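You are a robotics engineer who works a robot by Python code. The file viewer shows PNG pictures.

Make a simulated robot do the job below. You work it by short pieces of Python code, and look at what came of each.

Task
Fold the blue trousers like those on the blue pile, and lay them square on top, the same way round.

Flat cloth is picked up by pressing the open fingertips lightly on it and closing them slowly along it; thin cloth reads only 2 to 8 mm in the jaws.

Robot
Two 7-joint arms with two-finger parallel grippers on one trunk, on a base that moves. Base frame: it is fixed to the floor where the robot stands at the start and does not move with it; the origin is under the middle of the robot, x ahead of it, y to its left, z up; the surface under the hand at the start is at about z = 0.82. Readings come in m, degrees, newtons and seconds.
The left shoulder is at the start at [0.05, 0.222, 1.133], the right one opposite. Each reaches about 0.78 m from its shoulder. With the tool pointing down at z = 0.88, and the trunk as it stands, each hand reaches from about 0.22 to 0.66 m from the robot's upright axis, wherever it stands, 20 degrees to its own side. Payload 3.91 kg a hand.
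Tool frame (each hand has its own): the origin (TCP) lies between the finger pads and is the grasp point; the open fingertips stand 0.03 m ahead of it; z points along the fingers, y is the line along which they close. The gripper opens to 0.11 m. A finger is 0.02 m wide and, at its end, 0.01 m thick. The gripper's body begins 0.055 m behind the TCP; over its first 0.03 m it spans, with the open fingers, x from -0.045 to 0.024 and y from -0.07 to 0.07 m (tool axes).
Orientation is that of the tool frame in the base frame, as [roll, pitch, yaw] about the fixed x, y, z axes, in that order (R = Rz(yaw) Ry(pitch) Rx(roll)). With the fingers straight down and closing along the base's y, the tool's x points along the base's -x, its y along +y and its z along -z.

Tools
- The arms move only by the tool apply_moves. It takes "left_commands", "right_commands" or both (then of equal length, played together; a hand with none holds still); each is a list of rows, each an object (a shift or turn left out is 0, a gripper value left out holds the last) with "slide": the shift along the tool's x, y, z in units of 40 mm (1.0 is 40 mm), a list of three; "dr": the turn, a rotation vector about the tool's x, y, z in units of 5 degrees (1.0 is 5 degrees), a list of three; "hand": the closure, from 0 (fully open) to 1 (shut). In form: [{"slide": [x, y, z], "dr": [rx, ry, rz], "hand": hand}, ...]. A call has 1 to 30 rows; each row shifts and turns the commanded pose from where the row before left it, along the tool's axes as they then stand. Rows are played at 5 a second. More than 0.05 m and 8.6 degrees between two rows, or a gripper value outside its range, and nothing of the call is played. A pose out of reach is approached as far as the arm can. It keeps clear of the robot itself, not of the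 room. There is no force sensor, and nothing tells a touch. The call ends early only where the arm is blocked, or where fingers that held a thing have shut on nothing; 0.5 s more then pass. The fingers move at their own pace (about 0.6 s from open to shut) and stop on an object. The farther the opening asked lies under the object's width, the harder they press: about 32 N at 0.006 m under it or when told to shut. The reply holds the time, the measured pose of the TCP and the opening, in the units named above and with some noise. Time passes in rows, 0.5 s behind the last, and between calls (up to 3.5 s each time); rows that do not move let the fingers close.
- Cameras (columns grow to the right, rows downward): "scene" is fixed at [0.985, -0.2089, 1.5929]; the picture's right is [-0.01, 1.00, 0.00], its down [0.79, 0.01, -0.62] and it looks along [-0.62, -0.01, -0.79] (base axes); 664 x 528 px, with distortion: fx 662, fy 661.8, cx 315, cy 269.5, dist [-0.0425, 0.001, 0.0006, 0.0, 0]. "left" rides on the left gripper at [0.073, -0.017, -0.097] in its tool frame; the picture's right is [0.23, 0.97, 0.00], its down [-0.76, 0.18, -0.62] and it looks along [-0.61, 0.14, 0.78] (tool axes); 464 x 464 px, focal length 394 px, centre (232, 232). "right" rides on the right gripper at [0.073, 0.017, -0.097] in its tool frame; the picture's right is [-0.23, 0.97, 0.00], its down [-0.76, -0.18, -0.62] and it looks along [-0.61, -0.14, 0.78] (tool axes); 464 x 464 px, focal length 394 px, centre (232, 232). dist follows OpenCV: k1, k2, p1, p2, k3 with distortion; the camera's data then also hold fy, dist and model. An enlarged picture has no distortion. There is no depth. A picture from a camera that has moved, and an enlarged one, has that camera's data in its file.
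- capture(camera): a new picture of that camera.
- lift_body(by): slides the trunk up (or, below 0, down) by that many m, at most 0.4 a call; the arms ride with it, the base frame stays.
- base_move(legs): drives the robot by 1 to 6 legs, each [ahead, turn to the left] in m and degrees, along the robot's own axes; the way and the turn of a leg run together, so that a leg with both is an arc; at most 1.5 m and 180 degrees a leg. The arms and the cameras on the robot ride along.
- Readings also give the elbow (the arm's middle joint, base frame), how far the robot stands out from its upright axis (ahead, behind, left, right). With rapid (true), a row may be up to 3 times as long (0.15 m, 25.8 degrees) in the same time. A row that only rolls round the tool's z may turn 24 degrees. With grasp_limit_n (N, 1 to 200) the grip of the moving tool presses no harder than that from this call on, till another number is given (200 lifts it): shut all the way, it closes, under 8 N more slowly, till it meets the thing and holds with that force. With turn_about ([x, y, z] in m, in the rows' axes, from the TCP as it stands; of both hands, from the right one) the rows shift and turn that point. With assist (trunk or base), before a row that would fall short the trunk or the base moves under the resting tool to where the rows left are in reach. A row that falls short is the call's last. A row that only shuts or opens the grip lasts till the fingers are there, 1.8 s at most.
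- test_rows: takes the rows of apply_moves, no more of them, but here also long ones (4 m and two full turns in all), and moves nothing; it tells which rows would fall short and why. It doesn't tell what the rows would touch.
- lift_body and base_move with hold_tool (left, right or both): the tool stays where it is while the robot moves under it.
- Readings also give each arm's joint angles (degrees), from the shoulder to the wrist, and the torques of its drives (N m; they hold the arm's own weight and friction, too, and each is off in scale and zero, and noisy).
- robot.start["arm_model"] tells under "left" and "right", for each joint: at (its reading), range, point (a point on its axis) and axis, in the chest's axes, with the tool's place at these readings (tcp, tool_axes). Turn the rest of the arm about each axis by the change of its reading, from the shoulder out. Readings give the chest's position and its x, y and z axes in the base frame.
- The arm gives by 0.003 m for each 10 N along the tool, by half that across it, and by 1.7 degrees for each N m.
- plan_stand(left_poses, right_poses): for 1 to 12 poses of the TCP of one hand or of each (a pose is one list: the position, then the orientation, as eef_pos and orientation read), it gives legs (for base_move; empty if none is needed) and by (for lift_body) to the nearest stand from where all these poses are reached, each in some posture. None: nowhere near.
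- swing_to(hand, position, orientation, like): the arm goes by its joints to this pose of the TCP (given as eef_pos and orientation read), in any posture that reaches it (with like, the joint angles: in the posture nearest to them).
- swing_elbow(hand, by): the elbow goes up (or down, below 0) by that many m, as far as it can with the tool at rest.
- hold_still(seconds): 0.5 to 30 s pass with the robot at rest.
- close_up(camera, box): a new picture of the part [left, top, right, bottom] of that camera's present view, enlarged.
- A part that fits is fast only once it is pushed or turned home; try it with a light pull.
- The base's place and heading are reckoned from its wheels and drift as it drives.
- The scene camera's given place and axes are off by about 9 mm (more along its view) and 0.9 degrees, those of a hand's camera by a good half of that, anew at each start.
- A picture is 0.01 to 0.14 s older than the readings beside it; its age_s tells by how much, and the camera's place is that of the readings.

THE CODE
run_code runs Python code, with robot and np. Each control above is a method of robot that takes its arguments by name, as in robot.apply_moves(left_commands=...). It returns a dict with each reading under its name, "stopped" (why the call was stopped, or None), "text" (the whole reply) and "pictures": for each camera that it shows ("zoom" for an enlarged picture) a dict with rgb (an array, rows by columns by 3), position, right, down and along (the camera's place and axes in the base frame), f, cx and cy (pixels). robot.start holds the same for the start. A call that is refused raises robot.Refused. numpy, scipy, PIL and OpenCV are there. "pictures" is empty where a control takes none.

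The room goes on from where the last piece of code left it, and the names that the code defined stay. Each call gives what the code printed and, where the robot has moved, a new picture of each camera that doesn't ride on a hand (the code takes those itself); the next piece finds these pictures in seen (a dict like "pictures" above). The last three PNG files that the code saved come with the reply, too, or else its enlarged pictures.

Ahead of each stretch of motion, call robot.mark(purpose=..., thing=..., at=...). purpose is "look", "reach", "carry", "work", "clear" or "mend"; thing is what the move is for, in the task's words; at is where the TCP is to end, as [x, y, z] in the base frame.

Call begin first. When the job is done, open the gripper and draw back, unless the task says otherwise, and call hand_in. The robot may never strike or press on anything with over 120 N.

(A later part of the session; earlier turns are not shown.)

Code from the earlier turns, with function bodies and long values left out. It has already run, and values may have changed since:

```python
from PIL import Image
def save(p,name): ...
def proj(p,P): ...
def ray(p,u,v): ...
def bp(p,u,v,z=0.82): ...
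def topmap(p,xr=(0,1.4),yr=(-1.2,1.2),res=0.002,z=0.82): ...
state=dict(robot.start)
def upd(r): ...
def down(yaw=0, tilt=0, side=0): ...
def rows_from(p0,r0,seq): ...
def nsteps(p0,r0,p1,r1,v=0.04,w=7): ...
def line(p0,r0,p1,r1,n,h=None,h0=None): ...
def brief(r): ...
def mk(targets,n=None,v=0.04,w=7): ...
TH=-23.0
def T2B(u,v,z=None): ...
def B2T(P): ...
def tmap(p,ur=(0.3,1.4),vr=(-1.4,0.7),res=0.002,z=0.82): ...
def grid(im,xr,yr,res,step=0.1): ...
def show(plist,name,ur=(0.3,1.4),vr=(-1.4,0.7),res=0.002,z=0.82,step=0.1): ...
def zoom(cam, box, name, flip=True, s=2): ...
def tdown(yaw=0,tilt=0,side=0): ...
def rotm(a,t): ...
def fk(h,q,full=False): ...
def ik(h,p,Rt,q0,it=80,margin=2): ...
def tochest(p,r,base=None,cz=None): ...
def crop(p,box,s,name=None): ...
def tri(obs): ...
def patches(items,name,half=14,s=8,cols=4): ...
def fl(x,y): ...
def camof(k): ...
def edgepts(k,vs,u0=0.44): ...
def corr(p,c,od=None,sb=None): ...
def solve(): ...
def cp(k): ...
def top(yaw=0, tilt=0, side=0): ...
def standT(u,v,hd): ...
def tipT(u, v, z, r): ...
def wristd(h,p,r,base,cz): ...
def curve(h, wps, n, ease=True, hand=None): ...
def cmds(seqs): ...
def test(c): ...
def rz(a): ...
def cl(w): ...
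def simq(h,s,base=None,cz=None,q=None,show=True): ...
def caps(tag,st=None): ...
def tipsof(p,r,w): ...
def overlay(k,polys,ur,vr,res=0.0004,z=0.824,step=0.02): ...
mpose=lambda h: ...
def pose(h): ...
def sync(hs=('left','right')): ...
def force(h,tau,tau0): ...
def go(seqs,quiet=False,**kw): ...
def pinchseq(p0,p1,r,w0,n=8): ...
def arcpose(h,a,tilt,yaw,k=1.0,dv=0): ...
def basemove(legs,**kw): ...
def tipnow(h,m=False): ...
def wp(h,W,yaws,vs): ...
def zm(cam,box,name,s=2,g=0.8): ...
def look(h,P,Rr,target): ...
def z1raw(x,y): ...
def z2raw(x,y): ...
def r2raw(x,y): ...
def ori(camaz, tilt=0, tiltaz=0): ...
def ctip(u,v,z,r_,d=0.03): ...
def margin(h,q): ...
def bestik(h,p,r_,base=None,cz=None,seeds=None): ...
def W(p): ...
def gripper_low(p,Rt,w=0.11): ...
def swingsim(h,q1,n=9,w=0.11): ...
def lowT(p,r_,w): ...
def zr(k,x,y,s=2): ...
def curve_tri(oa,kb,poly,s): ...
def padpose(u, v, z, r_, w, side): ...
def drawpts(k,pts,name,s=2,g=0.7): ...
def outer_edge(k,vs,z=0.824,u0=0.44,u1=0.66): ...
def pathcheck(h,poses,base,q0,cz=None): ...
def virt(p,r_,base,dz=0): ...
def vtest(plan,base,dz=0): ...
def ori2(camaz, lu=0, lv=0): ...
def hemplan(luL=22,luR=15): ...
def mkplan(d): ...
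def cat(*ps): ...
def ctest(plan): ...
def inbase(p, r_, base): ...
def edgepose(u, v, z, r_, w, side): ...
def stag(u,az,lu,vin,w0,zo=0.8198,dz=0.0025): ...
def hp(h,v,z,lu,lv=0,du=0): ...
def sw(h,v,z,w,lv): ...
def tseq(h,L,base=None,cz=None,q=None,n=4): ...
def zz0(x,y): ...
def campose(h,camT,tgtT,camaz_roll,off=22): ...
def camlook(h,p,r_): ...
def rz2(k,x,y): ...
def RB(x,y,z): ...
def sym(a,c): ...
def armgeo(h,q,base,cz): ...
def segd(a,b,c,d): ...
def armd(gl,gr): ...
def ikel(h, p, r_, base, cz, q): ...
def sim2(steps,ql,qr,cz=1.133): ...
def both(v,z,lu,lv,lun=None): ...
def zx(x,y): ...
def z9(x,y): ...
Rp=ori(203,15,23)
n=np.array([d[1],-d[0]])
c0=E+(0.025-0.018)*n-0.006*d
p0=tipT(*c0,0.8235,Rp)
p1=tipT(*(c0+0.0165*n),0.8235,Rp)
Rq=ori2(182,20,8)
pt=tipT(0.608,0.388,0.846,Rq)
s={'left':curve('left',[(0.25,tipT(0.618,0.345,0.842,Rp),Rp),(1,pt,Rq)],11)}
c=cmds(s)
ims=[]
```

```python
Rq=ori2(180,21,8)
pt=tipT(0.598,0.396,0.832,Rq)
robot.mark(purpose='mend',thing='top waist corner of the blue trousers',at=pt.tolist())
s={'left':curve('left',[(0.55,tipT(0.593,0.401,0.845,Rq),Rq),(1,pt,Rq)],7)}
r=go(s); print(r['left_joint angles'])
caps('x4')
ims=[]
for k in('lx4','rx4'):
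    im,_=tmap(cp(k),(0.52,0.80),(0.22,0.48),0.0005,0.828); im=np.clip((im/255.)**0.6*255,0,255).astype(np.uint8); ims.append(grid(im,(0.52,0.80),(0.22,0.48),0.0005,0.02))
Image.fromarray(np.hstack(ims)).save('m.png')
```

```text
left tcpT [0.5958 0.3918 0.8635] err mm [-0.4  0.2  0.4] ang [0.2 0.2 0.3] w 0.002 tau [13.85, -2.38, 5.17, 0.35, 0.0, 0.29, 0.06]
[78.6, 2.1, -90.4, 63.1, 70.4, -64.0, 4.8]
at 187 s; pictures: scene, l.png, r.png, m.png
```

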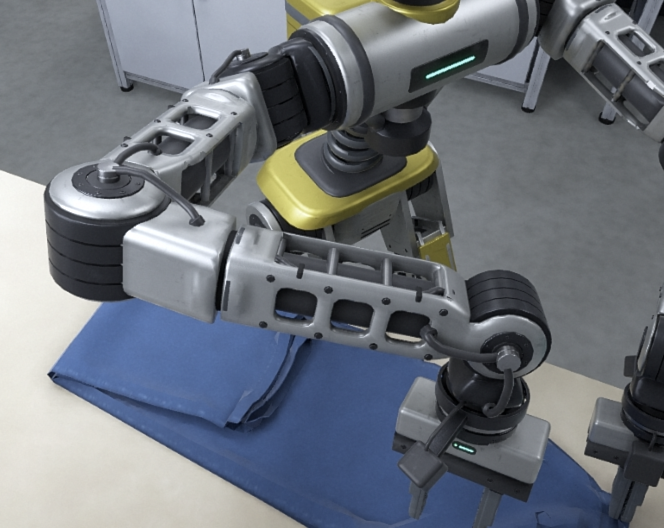

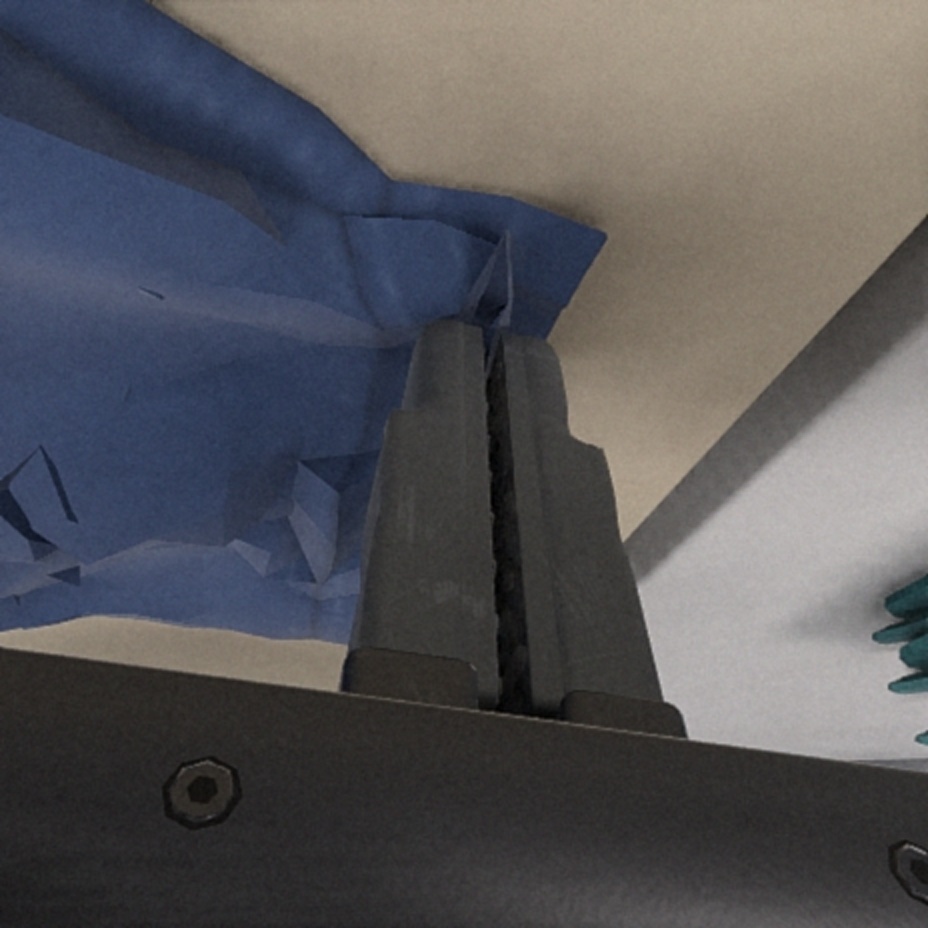

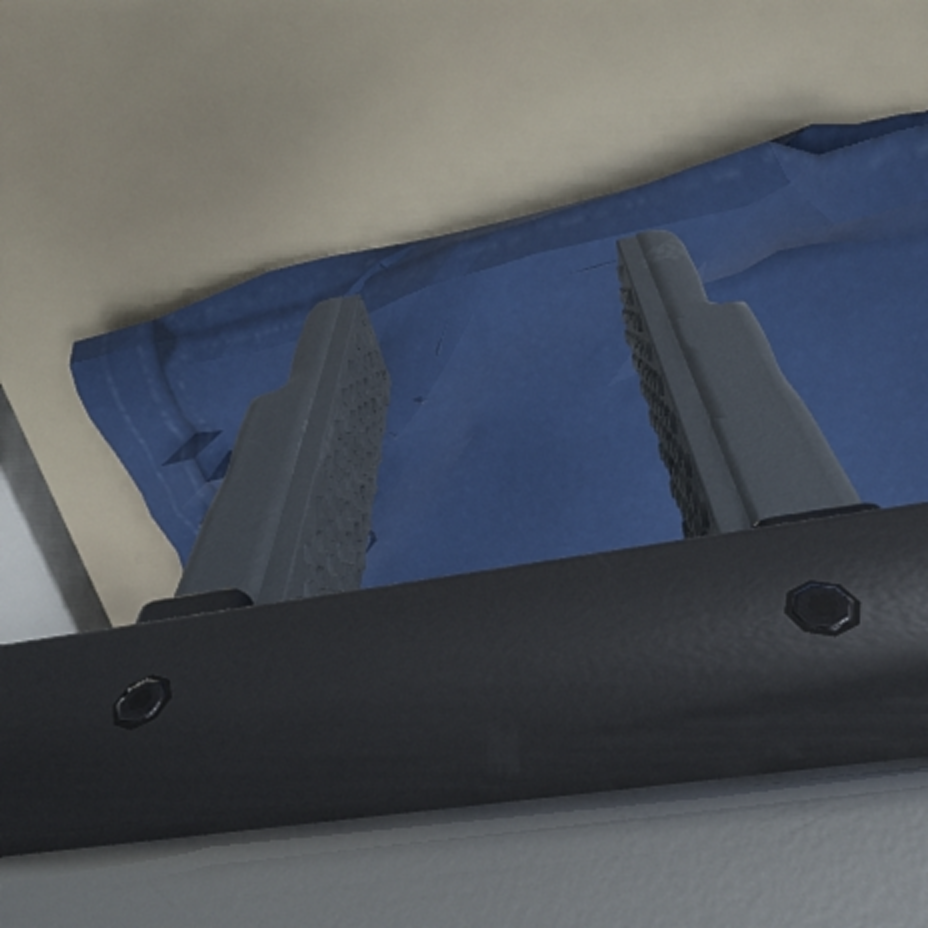

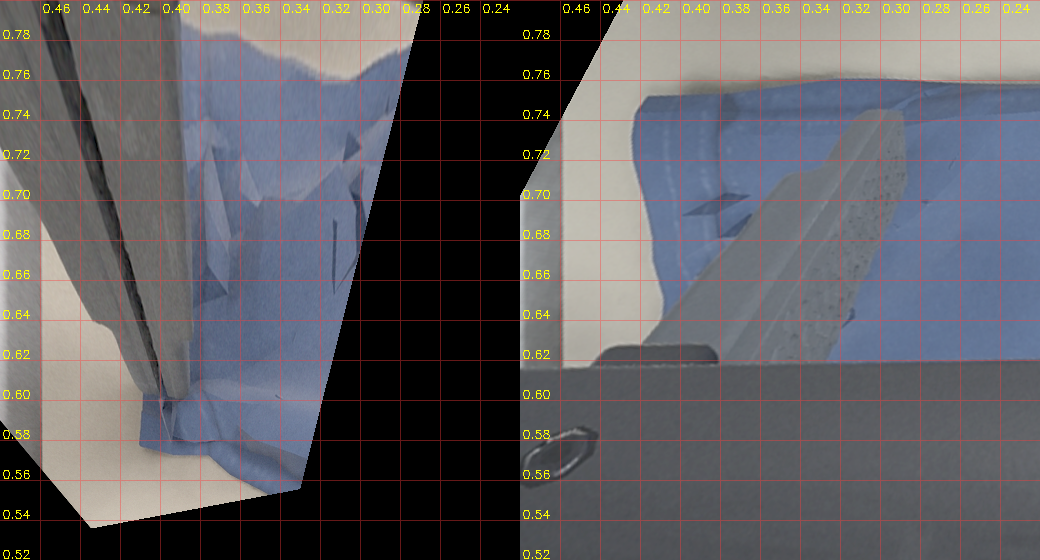

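```python
def egrip(u,az,lu,vin,w0,zo=0.8190,dz=0.0038,mx=9,n=8):
    out=[]
    for w in list(np.linspace(w0,0.014,n)):
        lv=-min(mx,np.degrees(np.arcsin(dz/w))); rr=ori2(az,lu,lv)
        out.append((edgepose(u,vin+w,zo,rr,w,(0,1,0)),rr,cl(w)))
    rr=ori2(az,lu,-mx); out=out+[(edgepose(u,vin+0.006,zo+0.0015,rr,0.006,(0,1,0)),rr,1.0)]*3
    return out
gL=egrip(0.598,180,24,0.380,0.044); gR=egrip(0.722,0,21,0.380,0.044)
up=np.array([0,0,1.])
sl=curve('left',[(0.5,gL[0][0]+0.016*up,gL[0][1]),(0.8,gL[0][0]+0.014*up,gL[0][1]),(1,gL[0][0],gL[0][1])],14,hand=([0,0.3,1],[cl(0.02),cl(0.044),cl(0.044)]))
sr=curve('right',[(0.65,gR[0][0]+0.05*up+T2B(0.005,-0.01,0),gR[0][1]),(1,gR[0][0],gR[0][1])],14,hand=([0,1],[cl(0.044)]*2))
c=cmds({'left':sl+gL,'right':sr+gR}); test(c)
ql=simq('left',sl+gL); qr=simq('right',sr+gR)
b=state['robot x, y, heading']
print([round(wristd('right',p,r_,b,1.1323),3) for p,r_,_ in gR]); print([round(wristd('left',p,r_,b,1.1323),3) for p,r_,_ in gL])
print(armd(armgeo('left',ql,b,1.1323),armgeo('right',qr,b,1.1323)))
```

```text
left_commands 25 max step 0.005 m 2.4 deg
right_commands 25 max step 0.031 m 1.4 deg
every row is in reach
left 4 [ 77.   3. -86.  58.  77. -63.  -3.] 0.0 0.0
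left 8 [ 76.   3. -83.  54.  83. -64.  -9.] 0.0002 0.0
left 12 [ 75.   3. -83.  54.  83. -63.  -9.] 0.0 0.0
left 16 [ 74.   2. -83.  53.  83. -63. -10.] 0.0 0.0
left 20 [ 74.   2. -81.  51.  86. -64. -11.] 0.0 0.0
left 24 [ 73.   2. -82.  54.  85. -64.  -9.] 0.0 0.0
right 4 [ 108.   32. -117.   81.   89.  -80.  -74.] 0.0 0.0
right 8 [  95.   10. -117.   45.   91.  -81.  -87.] 0.0001 0.0
right 12 [  88.    2. -117.   31.   91.  -78.  -91.] 0.0 0.0
right 16 [  86.    1. -117.   28.   91.  -78.  -92.] 0.0 0.0
right 20 [  85.   -2. -118.   23.   91.  -81.  -96.] 0.0 0.0
right 24 [  87.    3. -118.   32.   91.  -80.  -92.] 0.0 0.0
[np.float64(0.578), np.float64(0.578), np.float64(0.578), np.float64(0.579), np.float64(0.581), np.float64(0.582), np.float64(0.58), np.float64(0.578), np.float64(0.574), np.float64(0.574), np.float64(0.574)]
[np.float64(0.543), np.float64(0.543), np.float64(0.543), np.float64(0.543), np.float64(0.544), np.float64(0.545), np.float64(0.544), np.float64(0.543), np.float64(0.54), np.float64(0.54), np.float64(0.54)]
0.12103657058925481
at 187 s; pictures: scene
```

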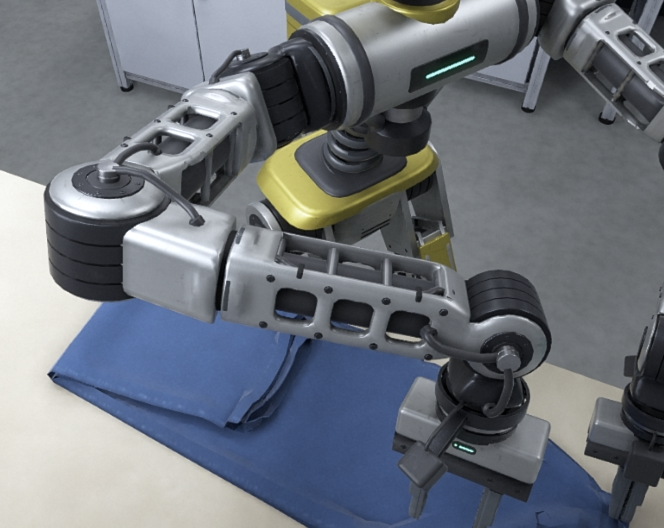

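```python
robot.mark(purpose='reach',thing='waistband corners of the blue trousers',at=gR[0][0].tolist())
r=go({'left':sl,'right':sr}); print(r['left_joint angles'],r['right_joint angles'])
caps('x5')
```

```text
left tcpT [0.5945 0.4041 0.8549] err mm [-0.  -0.7  2.8] ang [ 0.1 -0.3  0.1] w 0.0438 tau [12.26, -2.41, 3.95, 0.46, 0.34, 0.04, -0.03]
right tcpT [0.7199 0.4044 0.855 ] err mm [-0.2 -0.4  2.8] ang [-0.1 -0.1  0.3] w 0.0445 tau [12.05, -1.07, 2.65, -2.77, 0.2, 0.08, -0.02]
[74.1, 3.1, -82.7, 54.2, 81.7, -62.5, -8.8] [85.6, 1.0, -115.0, 28.5, 88.2, -77.9, -91.9]
at 191 s; pictures: scene, l.png, r.png
```

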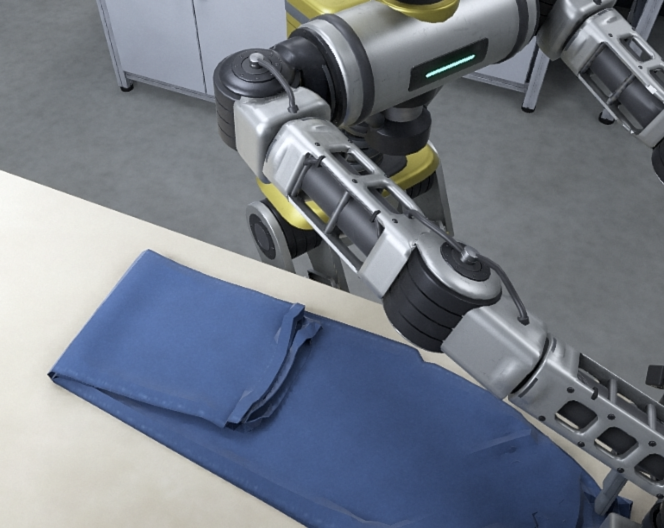

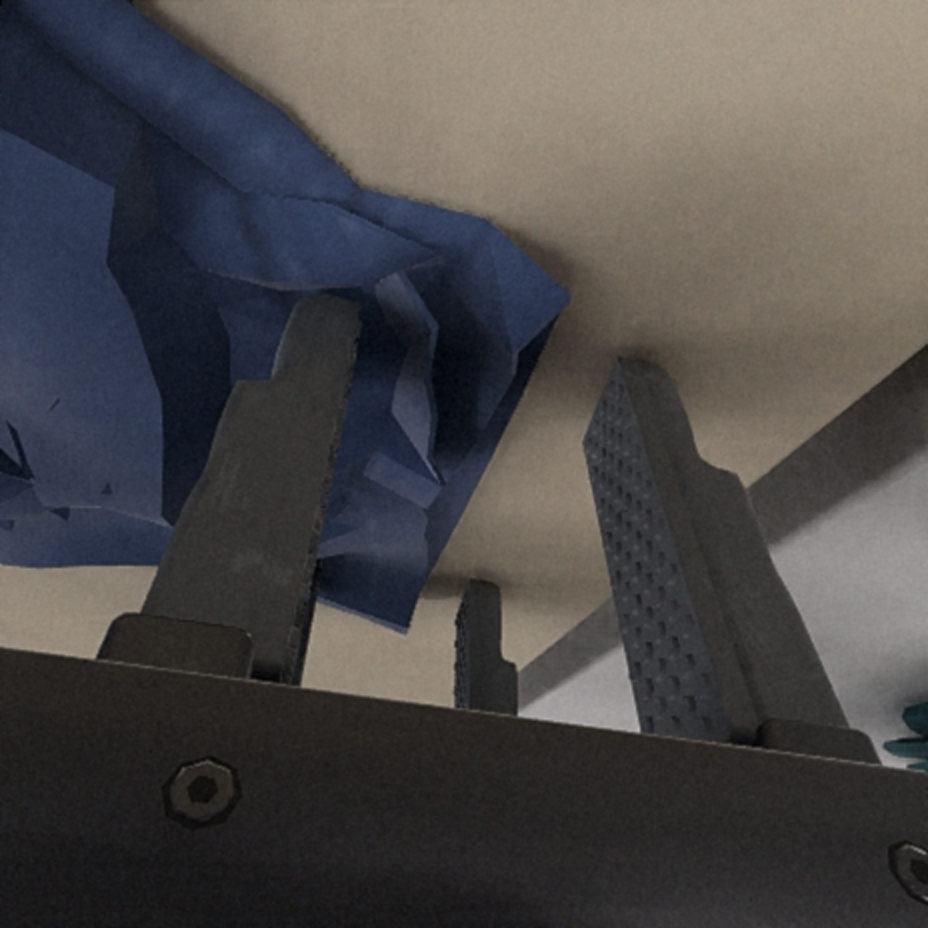

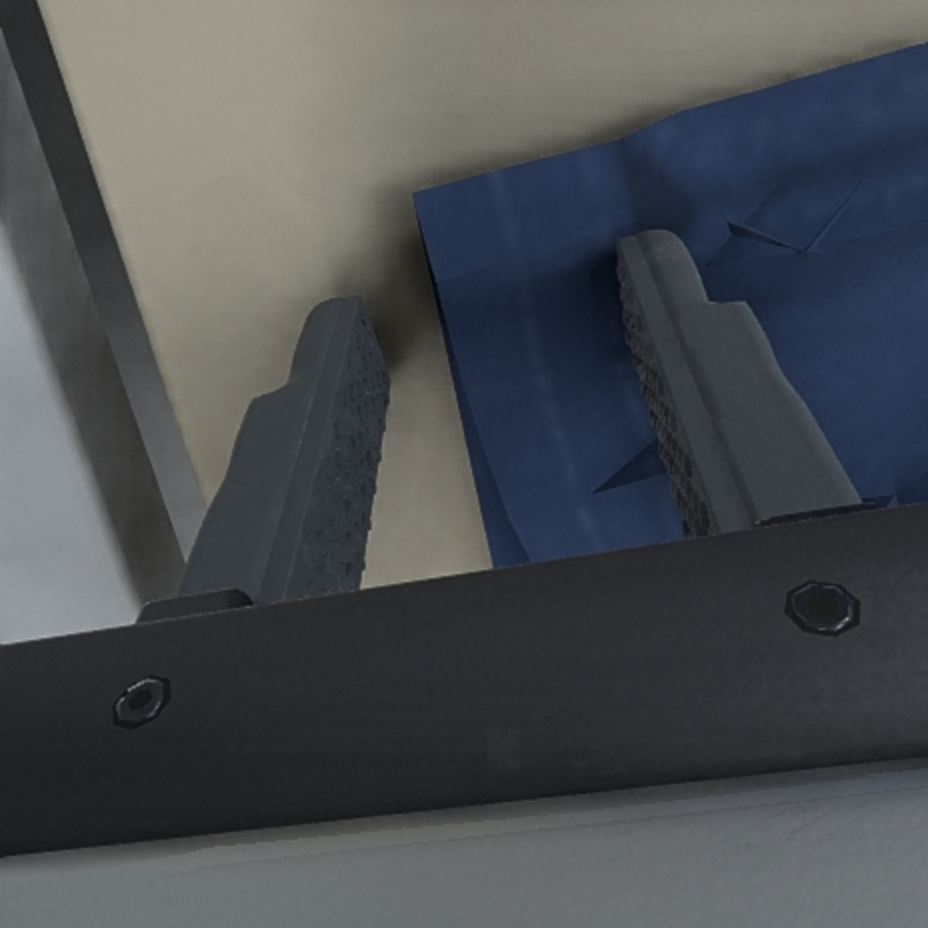

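```python
gL=egrip(0.598,180,24,0.380,0.044,zo=0.8180,dz=0.0048,mx=10); gR=egrip(0.721,0,23,0.380,0.044,zo=0.8180,dz=0.0048,mx=9)
c=cmds({'left':gL,'right':gR}); simq('right',gR)
if test(c):
    robot.mark(purpose='reach',thing='waistband corners of the blue trousers',at=gR[-1][0].tolist())
    r=go({'left':gL,'right':gR}); print(r['left_joint angles'],r['right_joint angles'])
    caps('x6')
```

```text
left_commands 11 max step 0.004 m 1.3 deg
right_commands 11 max step 0.004 m 2.4 deg
right 4 [  84.   -3. -116.   21.   88.  -81.  -95.] 0.0001 0.0
right 8 [  85.    1. -117.   30.   87.  -81.  -91.] 0.0 0.0
every row is in reach
left tcpT [0.5951 0.389  0.8557] err mm [0.6 0.6 4.9] ang [-0.1 -0.7  0. ] w 0.0055 tau [10.57, -2.0, 2.61, 0.48, 0.3, -0.6, 0.05]
right tcpT [0.7161 0.3891 0.8559] err mm [-1.9  1.2  5. ] ang [ 0.2 -0.3 -0.1] w 0.0086 tau [10.5, 1.42, 2.23, -3.23, 0.01, -0.34, -0.07]
[72.8, 2.9, -80.3, 54.0, 84.8, -63.9, -9.5] [86.8, 2.9, -116.0, 34.8, 86.4, -81.2, -88.5]
at 193 s; pictures: scene, l.png, r.png
```

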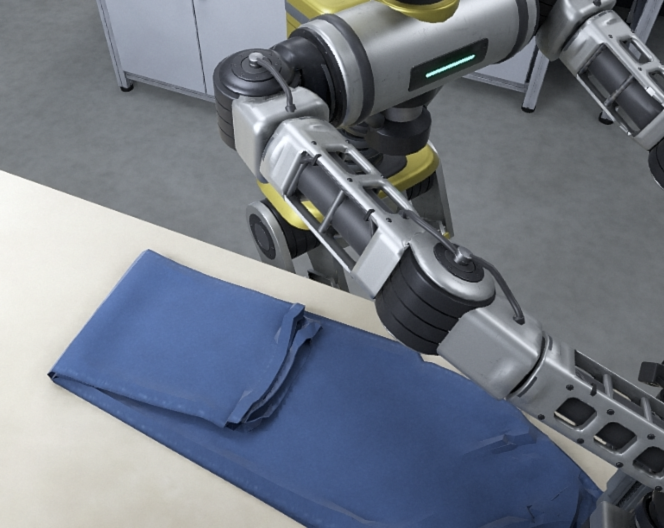

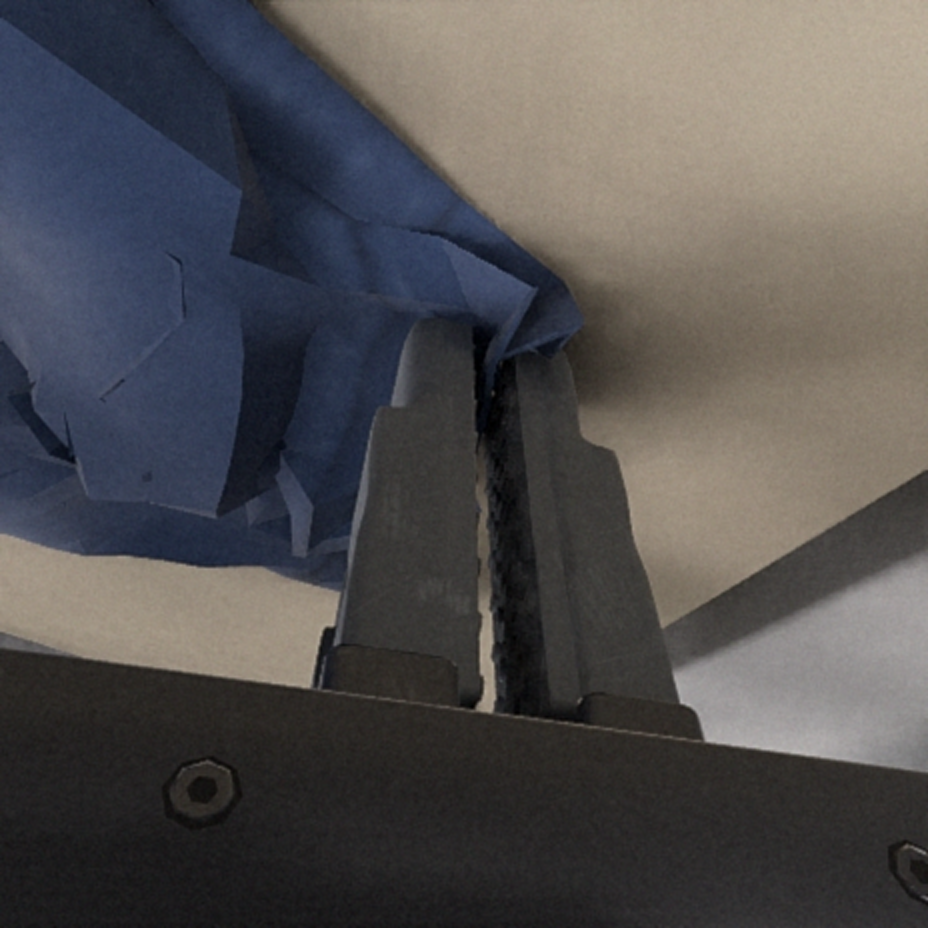

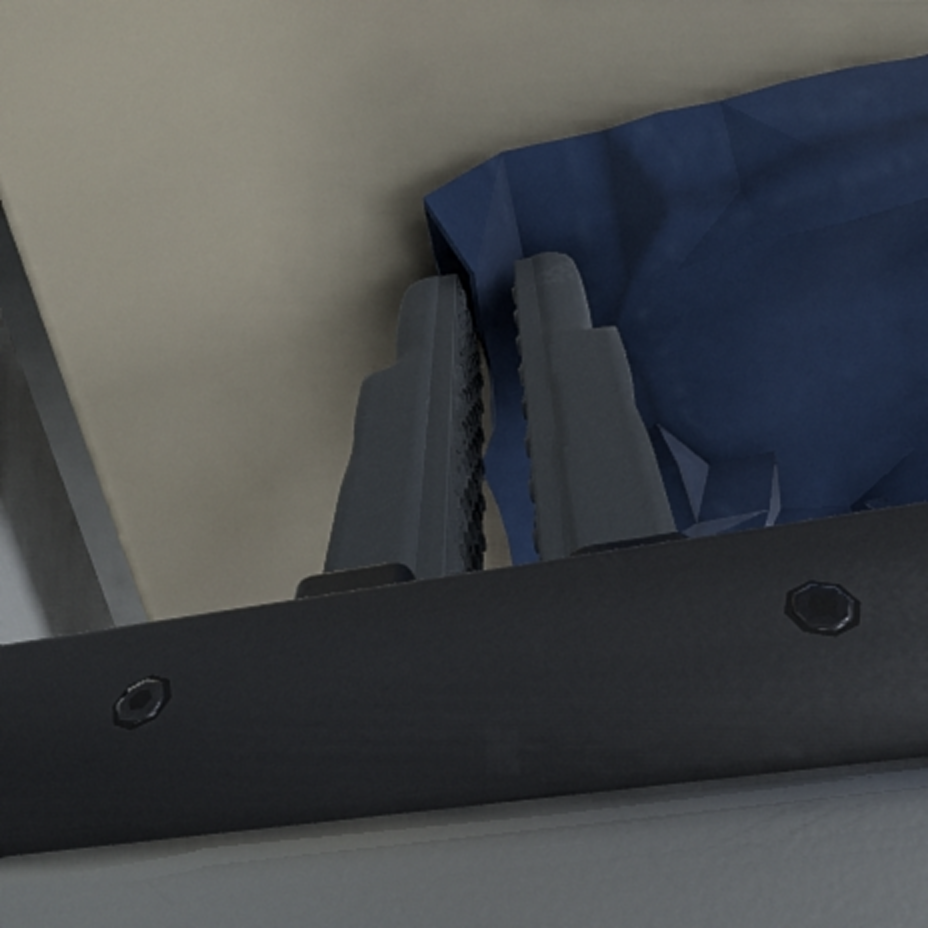

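```python
tl=B2T(pose('left')[0]+pose('left')[1].apply([0,0,0.03])); tr=B2T(pose('right')[0]+pose('right')[1].apply([0,0,0.03])); print(tl,tr)
UN,UF=0.607,0.731
def two(wps,n,ease=True):
    L=[];R_=[]
    for t,v,z,lu,lv,lun in wps:
        a,b_=both(v,z,lu,lv,lun); L.append((t,ctip(*a),a[3])); R_.append((t,ctip(*b_),b_[3]))
    return {'left':curve('left',L,n,ease),'right':curve('right',R_,n,ease)}
s=two([(0.35,0.378,0.842,24,-10,26),(1,0.325,0.89,25,-12,28)],9)
c=cmds(s)
if test(c):
    robot.mark(purpose='work',thing='waist third of the blue trousers',at=s['right'][-1][0].tolist())
    r=go(s); print(r['left_joint angles'],r['right_joint angles'])
    caps('x7')
```

```text
[0.60667868 0.38371655 0.82382624] [0.7297448  0.38361761 0.82363555]
left_commands 9 max step 0.015 m 0.7 deg
right_commands 9 max step 0.015 m 0.5 deg
every row is in reach
left tcpT [0.5932 0.33   0.9156] err mm [ 0.3 -0.5 -0.3] ang [ 0.1 -0.  -0.1] w 0.0046 tau [13.47, -2.39, 5.98, 0.6, 0.33, 0.17, 0.05]
right tcpT [0.7183 0.331  0.9162] err mm [-0.   0.3 -0.4] ang [0.1 0.1 0. ] w 0.0021 tau [13.49, 0.27, 5.09, -4.34, -0.87, -0.44, -0.04]
[76.5, 7.7, -80.0, 73.9, 83.2, -64.8, 7.5] [100.0, 17.0, -119.3, 65.0, 88.4, -87.4, -78.1]
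at 196 s; pictures: scene, l.png, r.png
```

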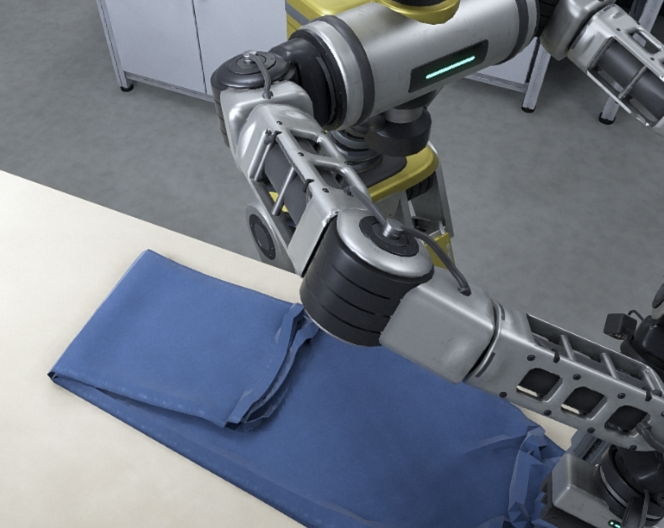

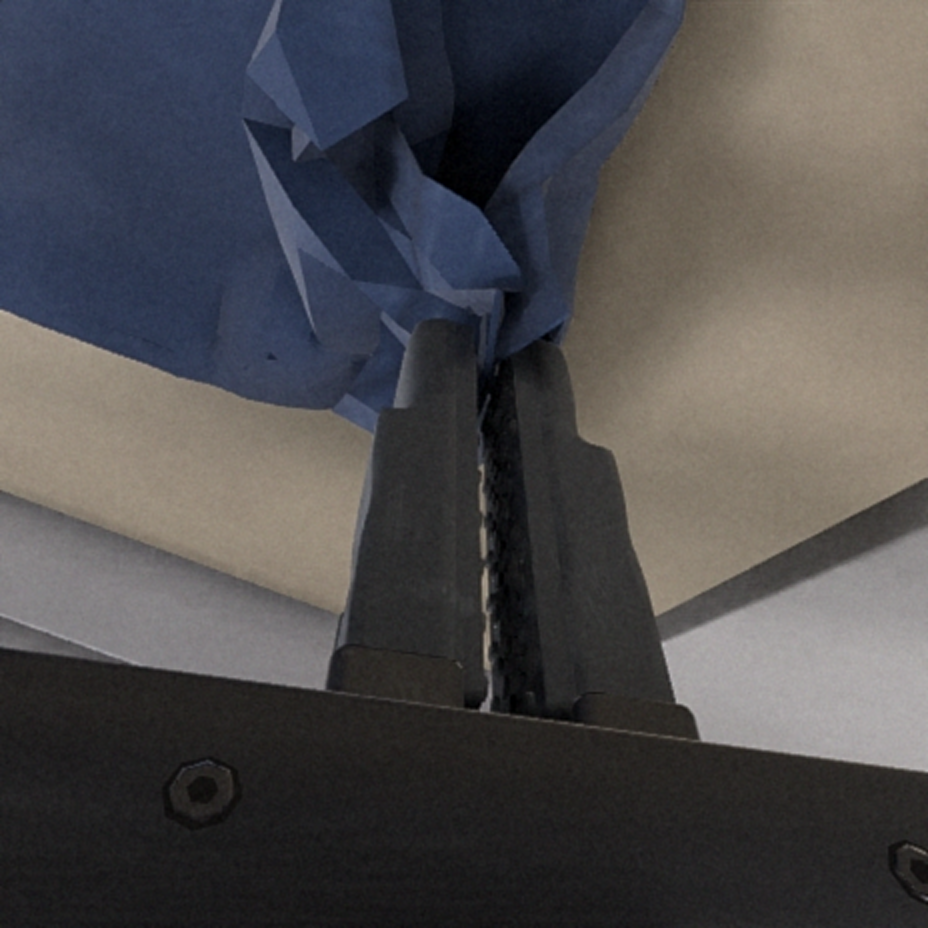

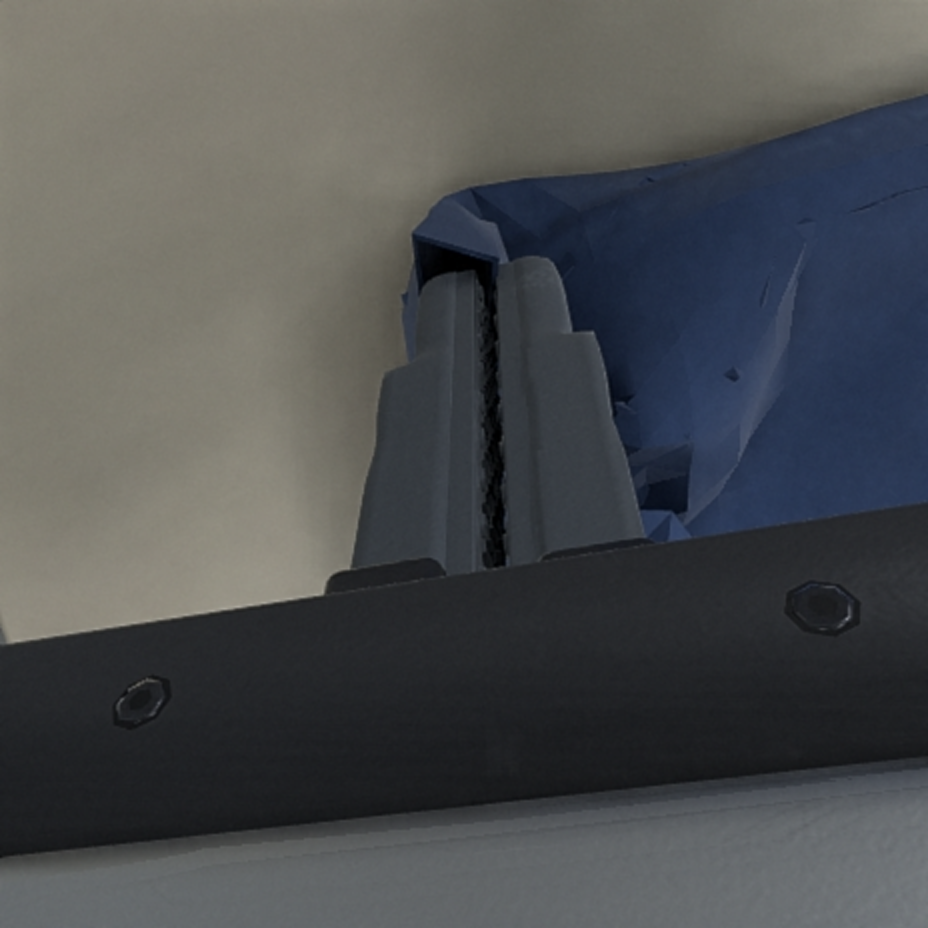

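```python
print(state['clock'], state['left_width'], state['right_width'])
z=zm('left',[170,70,330,230],'z1.png',s=2,g=0.55)
z=zm('right',[160,60,320,220],'z2.png',s=2,g=0.5)
```

```text
196.0 0.0046 0.0021
at 196 s; pictures: z1.png, z2.png
```

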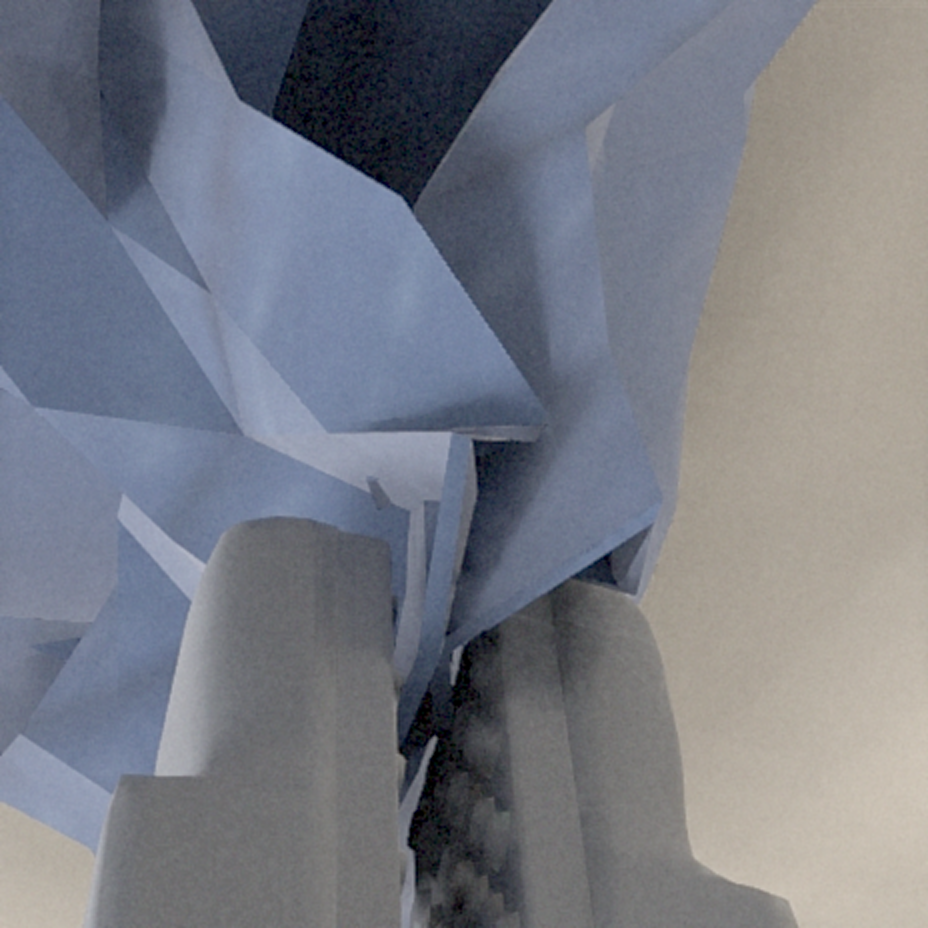

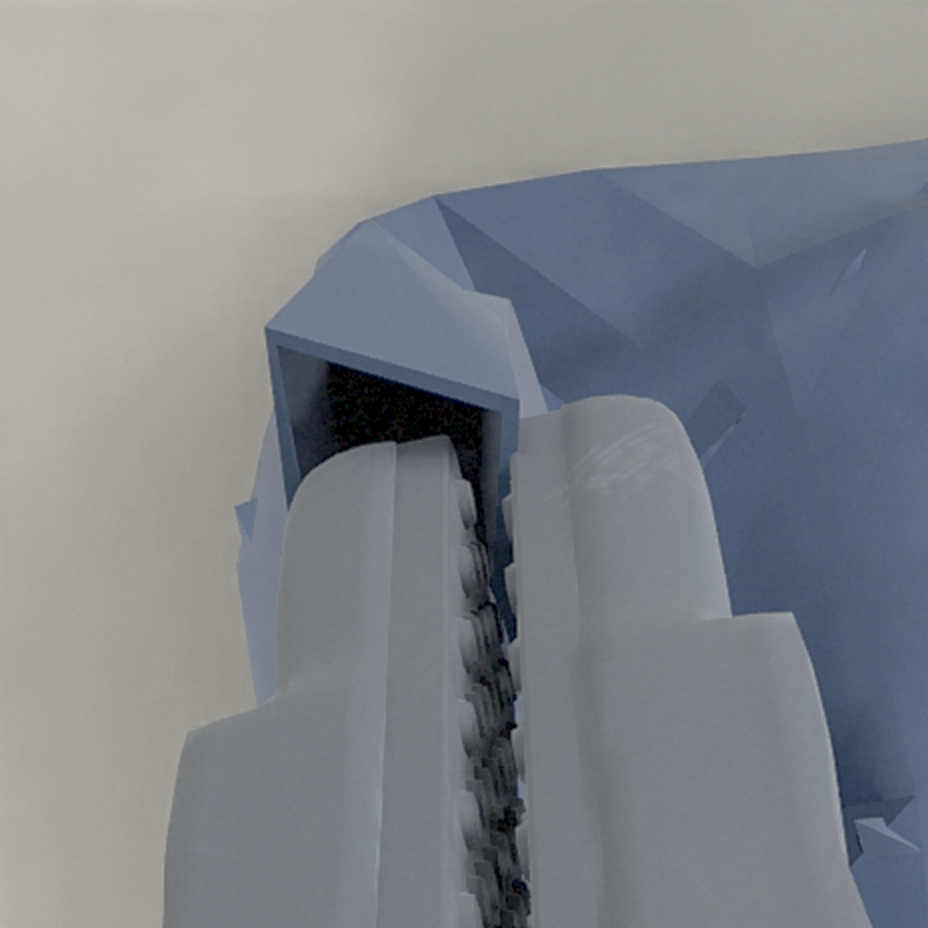

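```python
b=state['robot x, y, heading']; A=(*np.round(B2T(b[:2]),4),b[2]-TH); BK=0.20
A1=(A[0]-BK*np.cos(np.radians(A[2])),A[1]-BK*np.sin(np.radians(A[2])),A[2]); A1=tuple(np.round(A1,3)); A2=(*A1[:2],38); Bq=(*A1[:2],-6)
H1=(0.095,1.10,33,-6,38); H2=(-0.105,1.105,33,10,38)
steps=[('lift',A,*both(0.2,1.01,30,-10,35)),('H1',A,*both(*H1)),('H1',A1,*both(*H1)),('H1',A2,*both(*H1)),
('apex',A2,*both(0.01,1.145,33,0,38)),('H2',A2,*both(*H2)),('H2',Bq,*both(*H2)),('lay',Bq,*both(-0.18,1.04,28,16,33)),('lay',Bq,*both(-0.275,0.94,22,22,27)),('lay',Bq,*both(-0.34,0.85,18,24,24))]
sim2(steps,state['left_joint angles'],state['right_joint angles'])
def pl2(L):
    return mkplan({'left':[both(*x)[0] for x in L],'right':[both(*x)[1] for x in L]})
print('A'); ctest(pl2([(0.2,1.01,30,-10,35),H1]))
for nm,st,L in [('A1',A1,[H1]),('A2',A2,[H1,(0.01,1.145,33,0,38),H2]),('B',Bq,[H2,(-0.18,1.04,28,16,33),(-0.275,0.94,22,22,27),(-0.34,0.85,18,24,24)])]:
    print(nm); vtest(pl2(L),standT(*st))
```

```text
lift (np.float64(0.2417), np.float64(-0.0402), 58.4) L [ 87   3 -77  96  76 -69  38] 0.000 wd0.42 R [ 123   40 -120  105   88  -98  -68] 0.000 wd0.39 d 0.116
H1 (np.float64(0.2417), np.float64(-0.0402), 58.4) L [101 -10 -71  97  76 -77  54] 0.000 wd0.42 R [ 142   59 -117  123   92 -111  -71] 0.000 wd0.31 d 0.113
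H1 (np.float64(0.137), np.float64(-0.211), np.float64(58.4)) L [ 98 -14 -70  53  84 -71  11] 0.000 wd0.54 R [ 123   33 -119   71   86  -96  -94] 0.000 wd0.50 d 0.113
H1 (np.float64(0.137), np.float64(-0.211), 38) L [ 96  16 -71  82  79 -75  30] 0.000 wd0.47 R [ 112   -5 -112   30   88  -91 -113] 0.000 wd0.58 d 0.104
apex (np.float64(0.137), np.float64(-0.211), 38) L [104   5 -72  81  77 -82  40] 0.000 wd0.47 R [ 124   19 -110   67   89  -91 -100] 0.000 wd0.51 d 0.113
H2 (np.float64(0.137), np.float64(-0.211), 38) L [108 -13 -80  80  70 -85  53] 0.000 wd0.47 R [ 129   50 -112  102   83  -83  -90] 0.000 wd0.40 d 0.113
H2 (np.float64(0.137), np.float64(-0.211), -6) L [ 109   38  -80  120   74 -107   78] 0.000 wd0.33 R [ 113  -17  -97   42   93  -71 -121] 0.000 wd0.56 d 0.098
lay (np.float64(0.137), np.float64(-0.211), -6) L [ 104   20  -88  109   71 -108   85] 0.000 wd0.37 R [ 107    2  -98   65   92  -63 -117] 0.000 wd0.52 d 0.108
lay (np.float64(0.137), np.float64(-0.211), -6) L [  94   -3  -97   84   68 -105   85] 0.000 wd0.46 R [  95   20 -100   74   94  -53 -127] 0.000 wd0.49 d 0.101
lay (np.float64(0.137), np.float64(-0.211), -6) L [  83  -20 -104   56   64  -97   80] 0.000 wd0.54 R [  85   26  -99   68   99  -49 -144] 0.000 wd0.51 d 0.088
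A
every row is in reach
A1
every row is in reach
A2
every row is in reach
B
every row is in reach
at 196 s; pictures: scene
```

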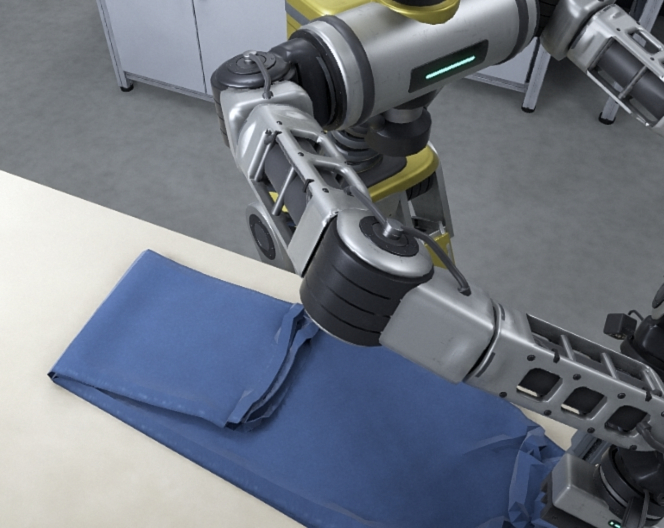

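```python
s=two([(0.52,0.205,1.005,30,-10,35),(1,*H1)],15)
c=cmds(s)
if test(c):
    robot.mark(purpose='work',thing='waist third of the blue trousers',at=s['right'][-1][0].tolist())
    r=go(s); print(r['left_joint angles'],r['right_joint angles'])
    caps('x8')
```

```text
left_commands 15 max step 0.026 m 1.2 deg
right_commands 15 max step 0.026 m 0.9 deg
every row is in reach
left tcpT [0.5886 0.0972 1.1233] err mm [ 0.1 -0.3 -0.2] ang [-0.1  0.1  0.1] w 0.0046 tau [10.0, 0.25, 6.94, -1.68, -0.01, 0.3, -0.01]
right tcpT [0.7144 0.0976 1.1243] err mm [-0.3 -0.  -0.7] ang [-0.1  0.1  0.2] w 0.0021 tau [7.17, -4.97, 5.95, -5.23, -0.99, -0.65, -0.06]
[100.4, -10.3, -70.8, 97.7, 76.0, -77.9, 54.7] [141.9, 59.1, -117.0, 123.4, 92.5, -111.3, -71.1]
at 200 s; pictures: scene, l.png, r.png
```

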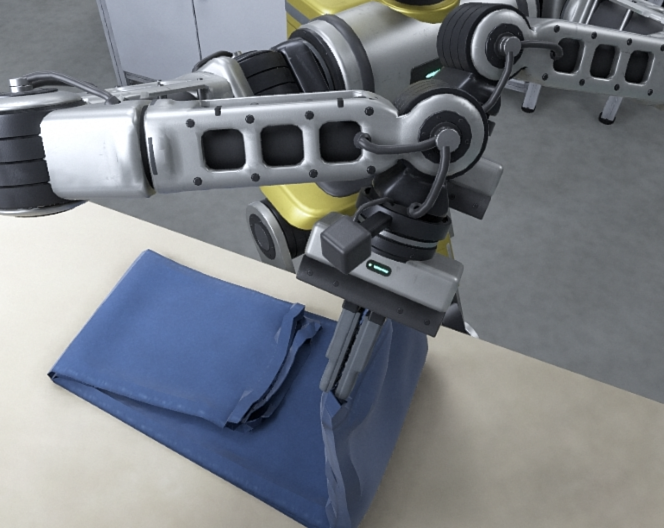

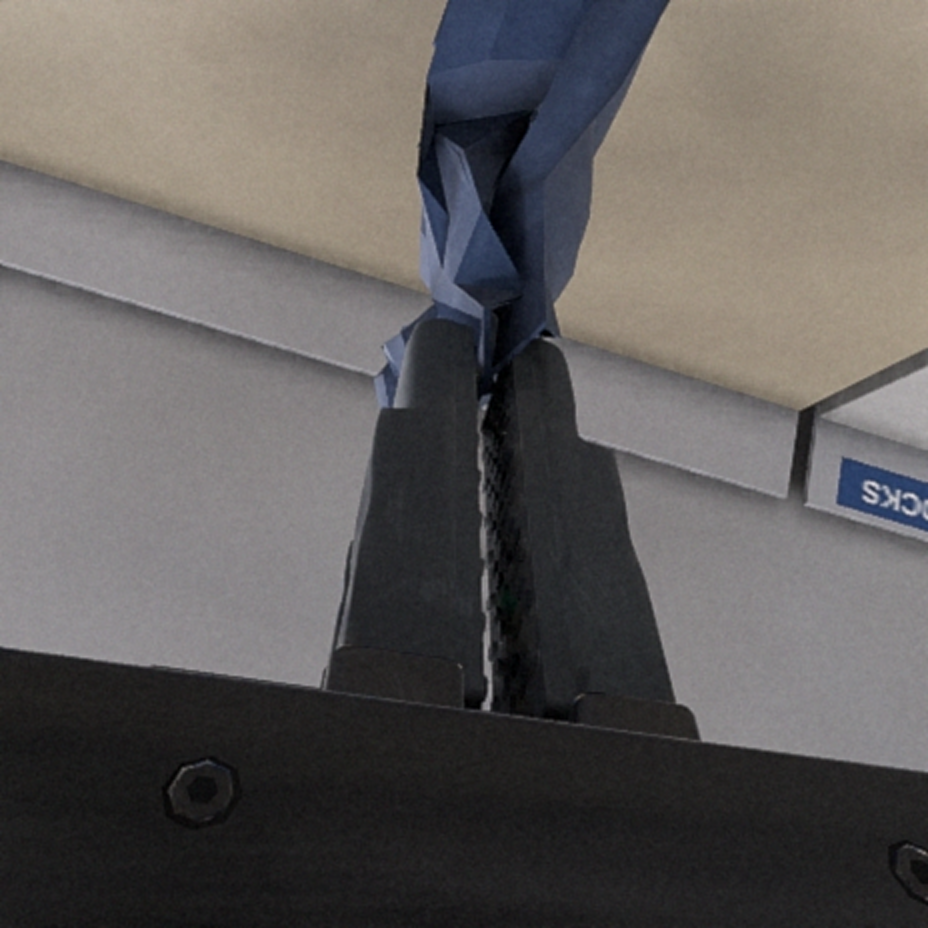

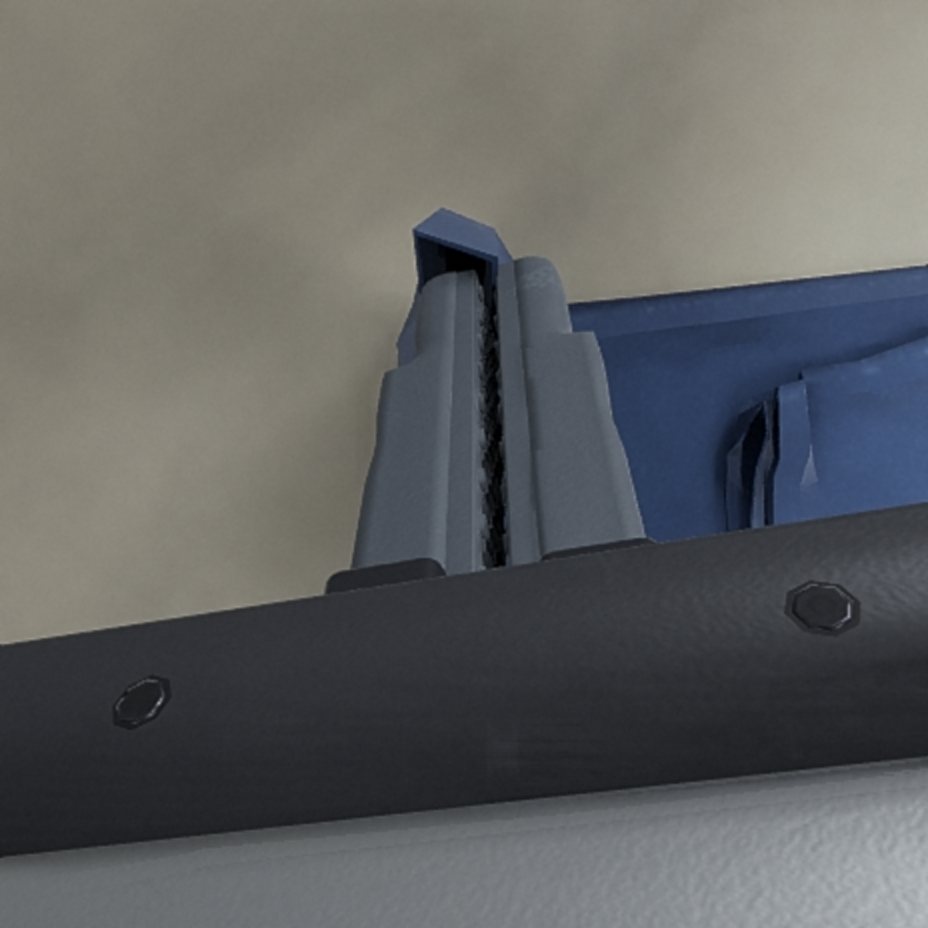

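```python
robot.mark(purpose='work',thing='waist third of the blue trousers',at=pose('right')[0].tolist())
r=basemove([[-BK,0],[0,float(39-A[2])]],hold_tool='both'); print(r['text'][-300:])
for h in('left','right'): print(h,B2T(pose(h)[0]+pose(h)[1].apply([0,0,0.03])))
```

```text
t 207.8 stopped None
left [0.5784, -0.1386, 1.1231] [-172.6, 37.8, 161.6] 0.0046 q [95.0, 14.9, -70.2, 80.2, 78.8, -75.3, 28.6]
right [0.6946, -0.1864, 1.1245] [172.6, -32.7, -18.6] 0.0021 q [111.2, -4.2, -109.6, 30.4, 85.5, -91.9, -113.1]
base [0.039, -0.2489, 16.3] out [0.68, 0.29, 0.35, 0.29] chest [0.041, -0.2498, 1.133] trunk [-0.375, 0.108]
standT [ 0.13315267 -0.21387514] 39.3
, 0.33, 0.01]
right_elbow: [0.406, -0.334, 1.233]
trunk travel left (down, up): [-0.375, 0.108]
robot x, y, heading: [0.039, -0.2489, 16.3]
stands out: [0.68, 0.29, 0.35, 0.29]
chest position: [0.041, -0.2498, 1.133]
chest axes: [[0.9608, 0.2772, -0.0001], [-0.2772, 0.9608, 0.0], [0.0001, 0.0, 1.0]]
left [0.60506055 0.09602784 1.09959278]
right [0.72853624 0.0972003  1.09946494]
at 208 s; pictures: scene
```

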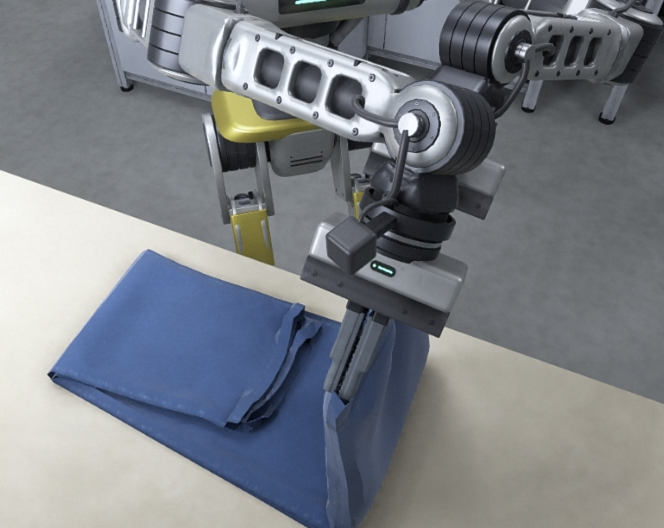

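```python
b=state['robot x, y, heading']; Bq=(*np.round(B2T(b[:2]),4),-6)
H2=(-0.108,1.12,34,10,39)
s=two([(0.42,0.015,1.16,34,0,39),(1,*H2)],12)
c=cmds(s); ok=test(c)
ok2=vtest(pl2([H2,(-0.19,1.045,28,16,33),(-0.28,0.94,22,22,27),(-0.34,0.85,18,24,24)]),standT(*Bq))
print(wristd('right',ctip(*both(*H2)[1]),both(*H2)[1][3],standT(*Bq),1.133))
if ok and ok2:
    robot.mark(purpose='work',thing='waist third of the blue trousers',at=s['right'][-1][0].tolist())
    r=go(s); print(r['left_joint angles'],r['right_joint angles'])
    if r['left_width']>0.003 and r['right_width']>0.001 and not r['stopped']:
        r=basemove([[0,float(-5-(b[2]-TH))]],hold_tool='both')
        for h in('left','right'): print(h,B2T(pose(h)[0]+pose(h)[1].apply([0,0,0.03])))
    caps('x9')
```

```text
left_commands 12 max step 0.022 m 1.8 deg
right_commands 12 max step 0.023 m 1.8 deg
every row is in reach
every row is in reach
0.5647805854310881
left tcpT [ 0.5882 -0.1121  1.1429] err mm [ 0.  -0.1 -0.1] ang [-0.   0.1  0.3] w 0.0046 tau [10.91, 1.95, 6.48, -1.71, -0.3, 0.1, 0.0]
right tcpT [ 0.7135 -0.1119  1.1449] err mm [-0.8  0.4  0.4] ang [-0.3 -0.2  0.3] w 0.0021 tau [9.03, -3.9, 7.54, -4.79, -0.92, 0.13, -0.08]
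[109.0, -14.1, -77.8, 78.4, 69.8, -85.2, 51.6] [128.0, 51.1, -107.5, 102.0, 81.4, -87.1, -90.6]
t 218.7 stopped None
left [0.4986, -0.3283, 1.143] [167.2, 38.3, 149.4] 0.0046 q [109.0, 36.6, -78.3, 117.9, 73.6, -107.7, 75.9]
right [0.6148, -0.376, 1.1443] [-168.0, -33.2, -29.2] 0.0021 q [113.8, -16.6, -94.2, 42.2, 90.7, -72.6, -120.4]
base [0.0415, -0.2509, -27.5] out [0.59, 0.29, 0.45, 0.29] chest [0.041, -0.2498, 1.1331] trunk [-0.375, 0.107]
standT [ 0.13623539 -0.21473933] -4.5
left [ 0.60609183 -0.10319312  1.12004177]
right [ 0.72948887 -0.10142278  1.11974563]
at 219 s; pictures: scene, l.png, r.png
```

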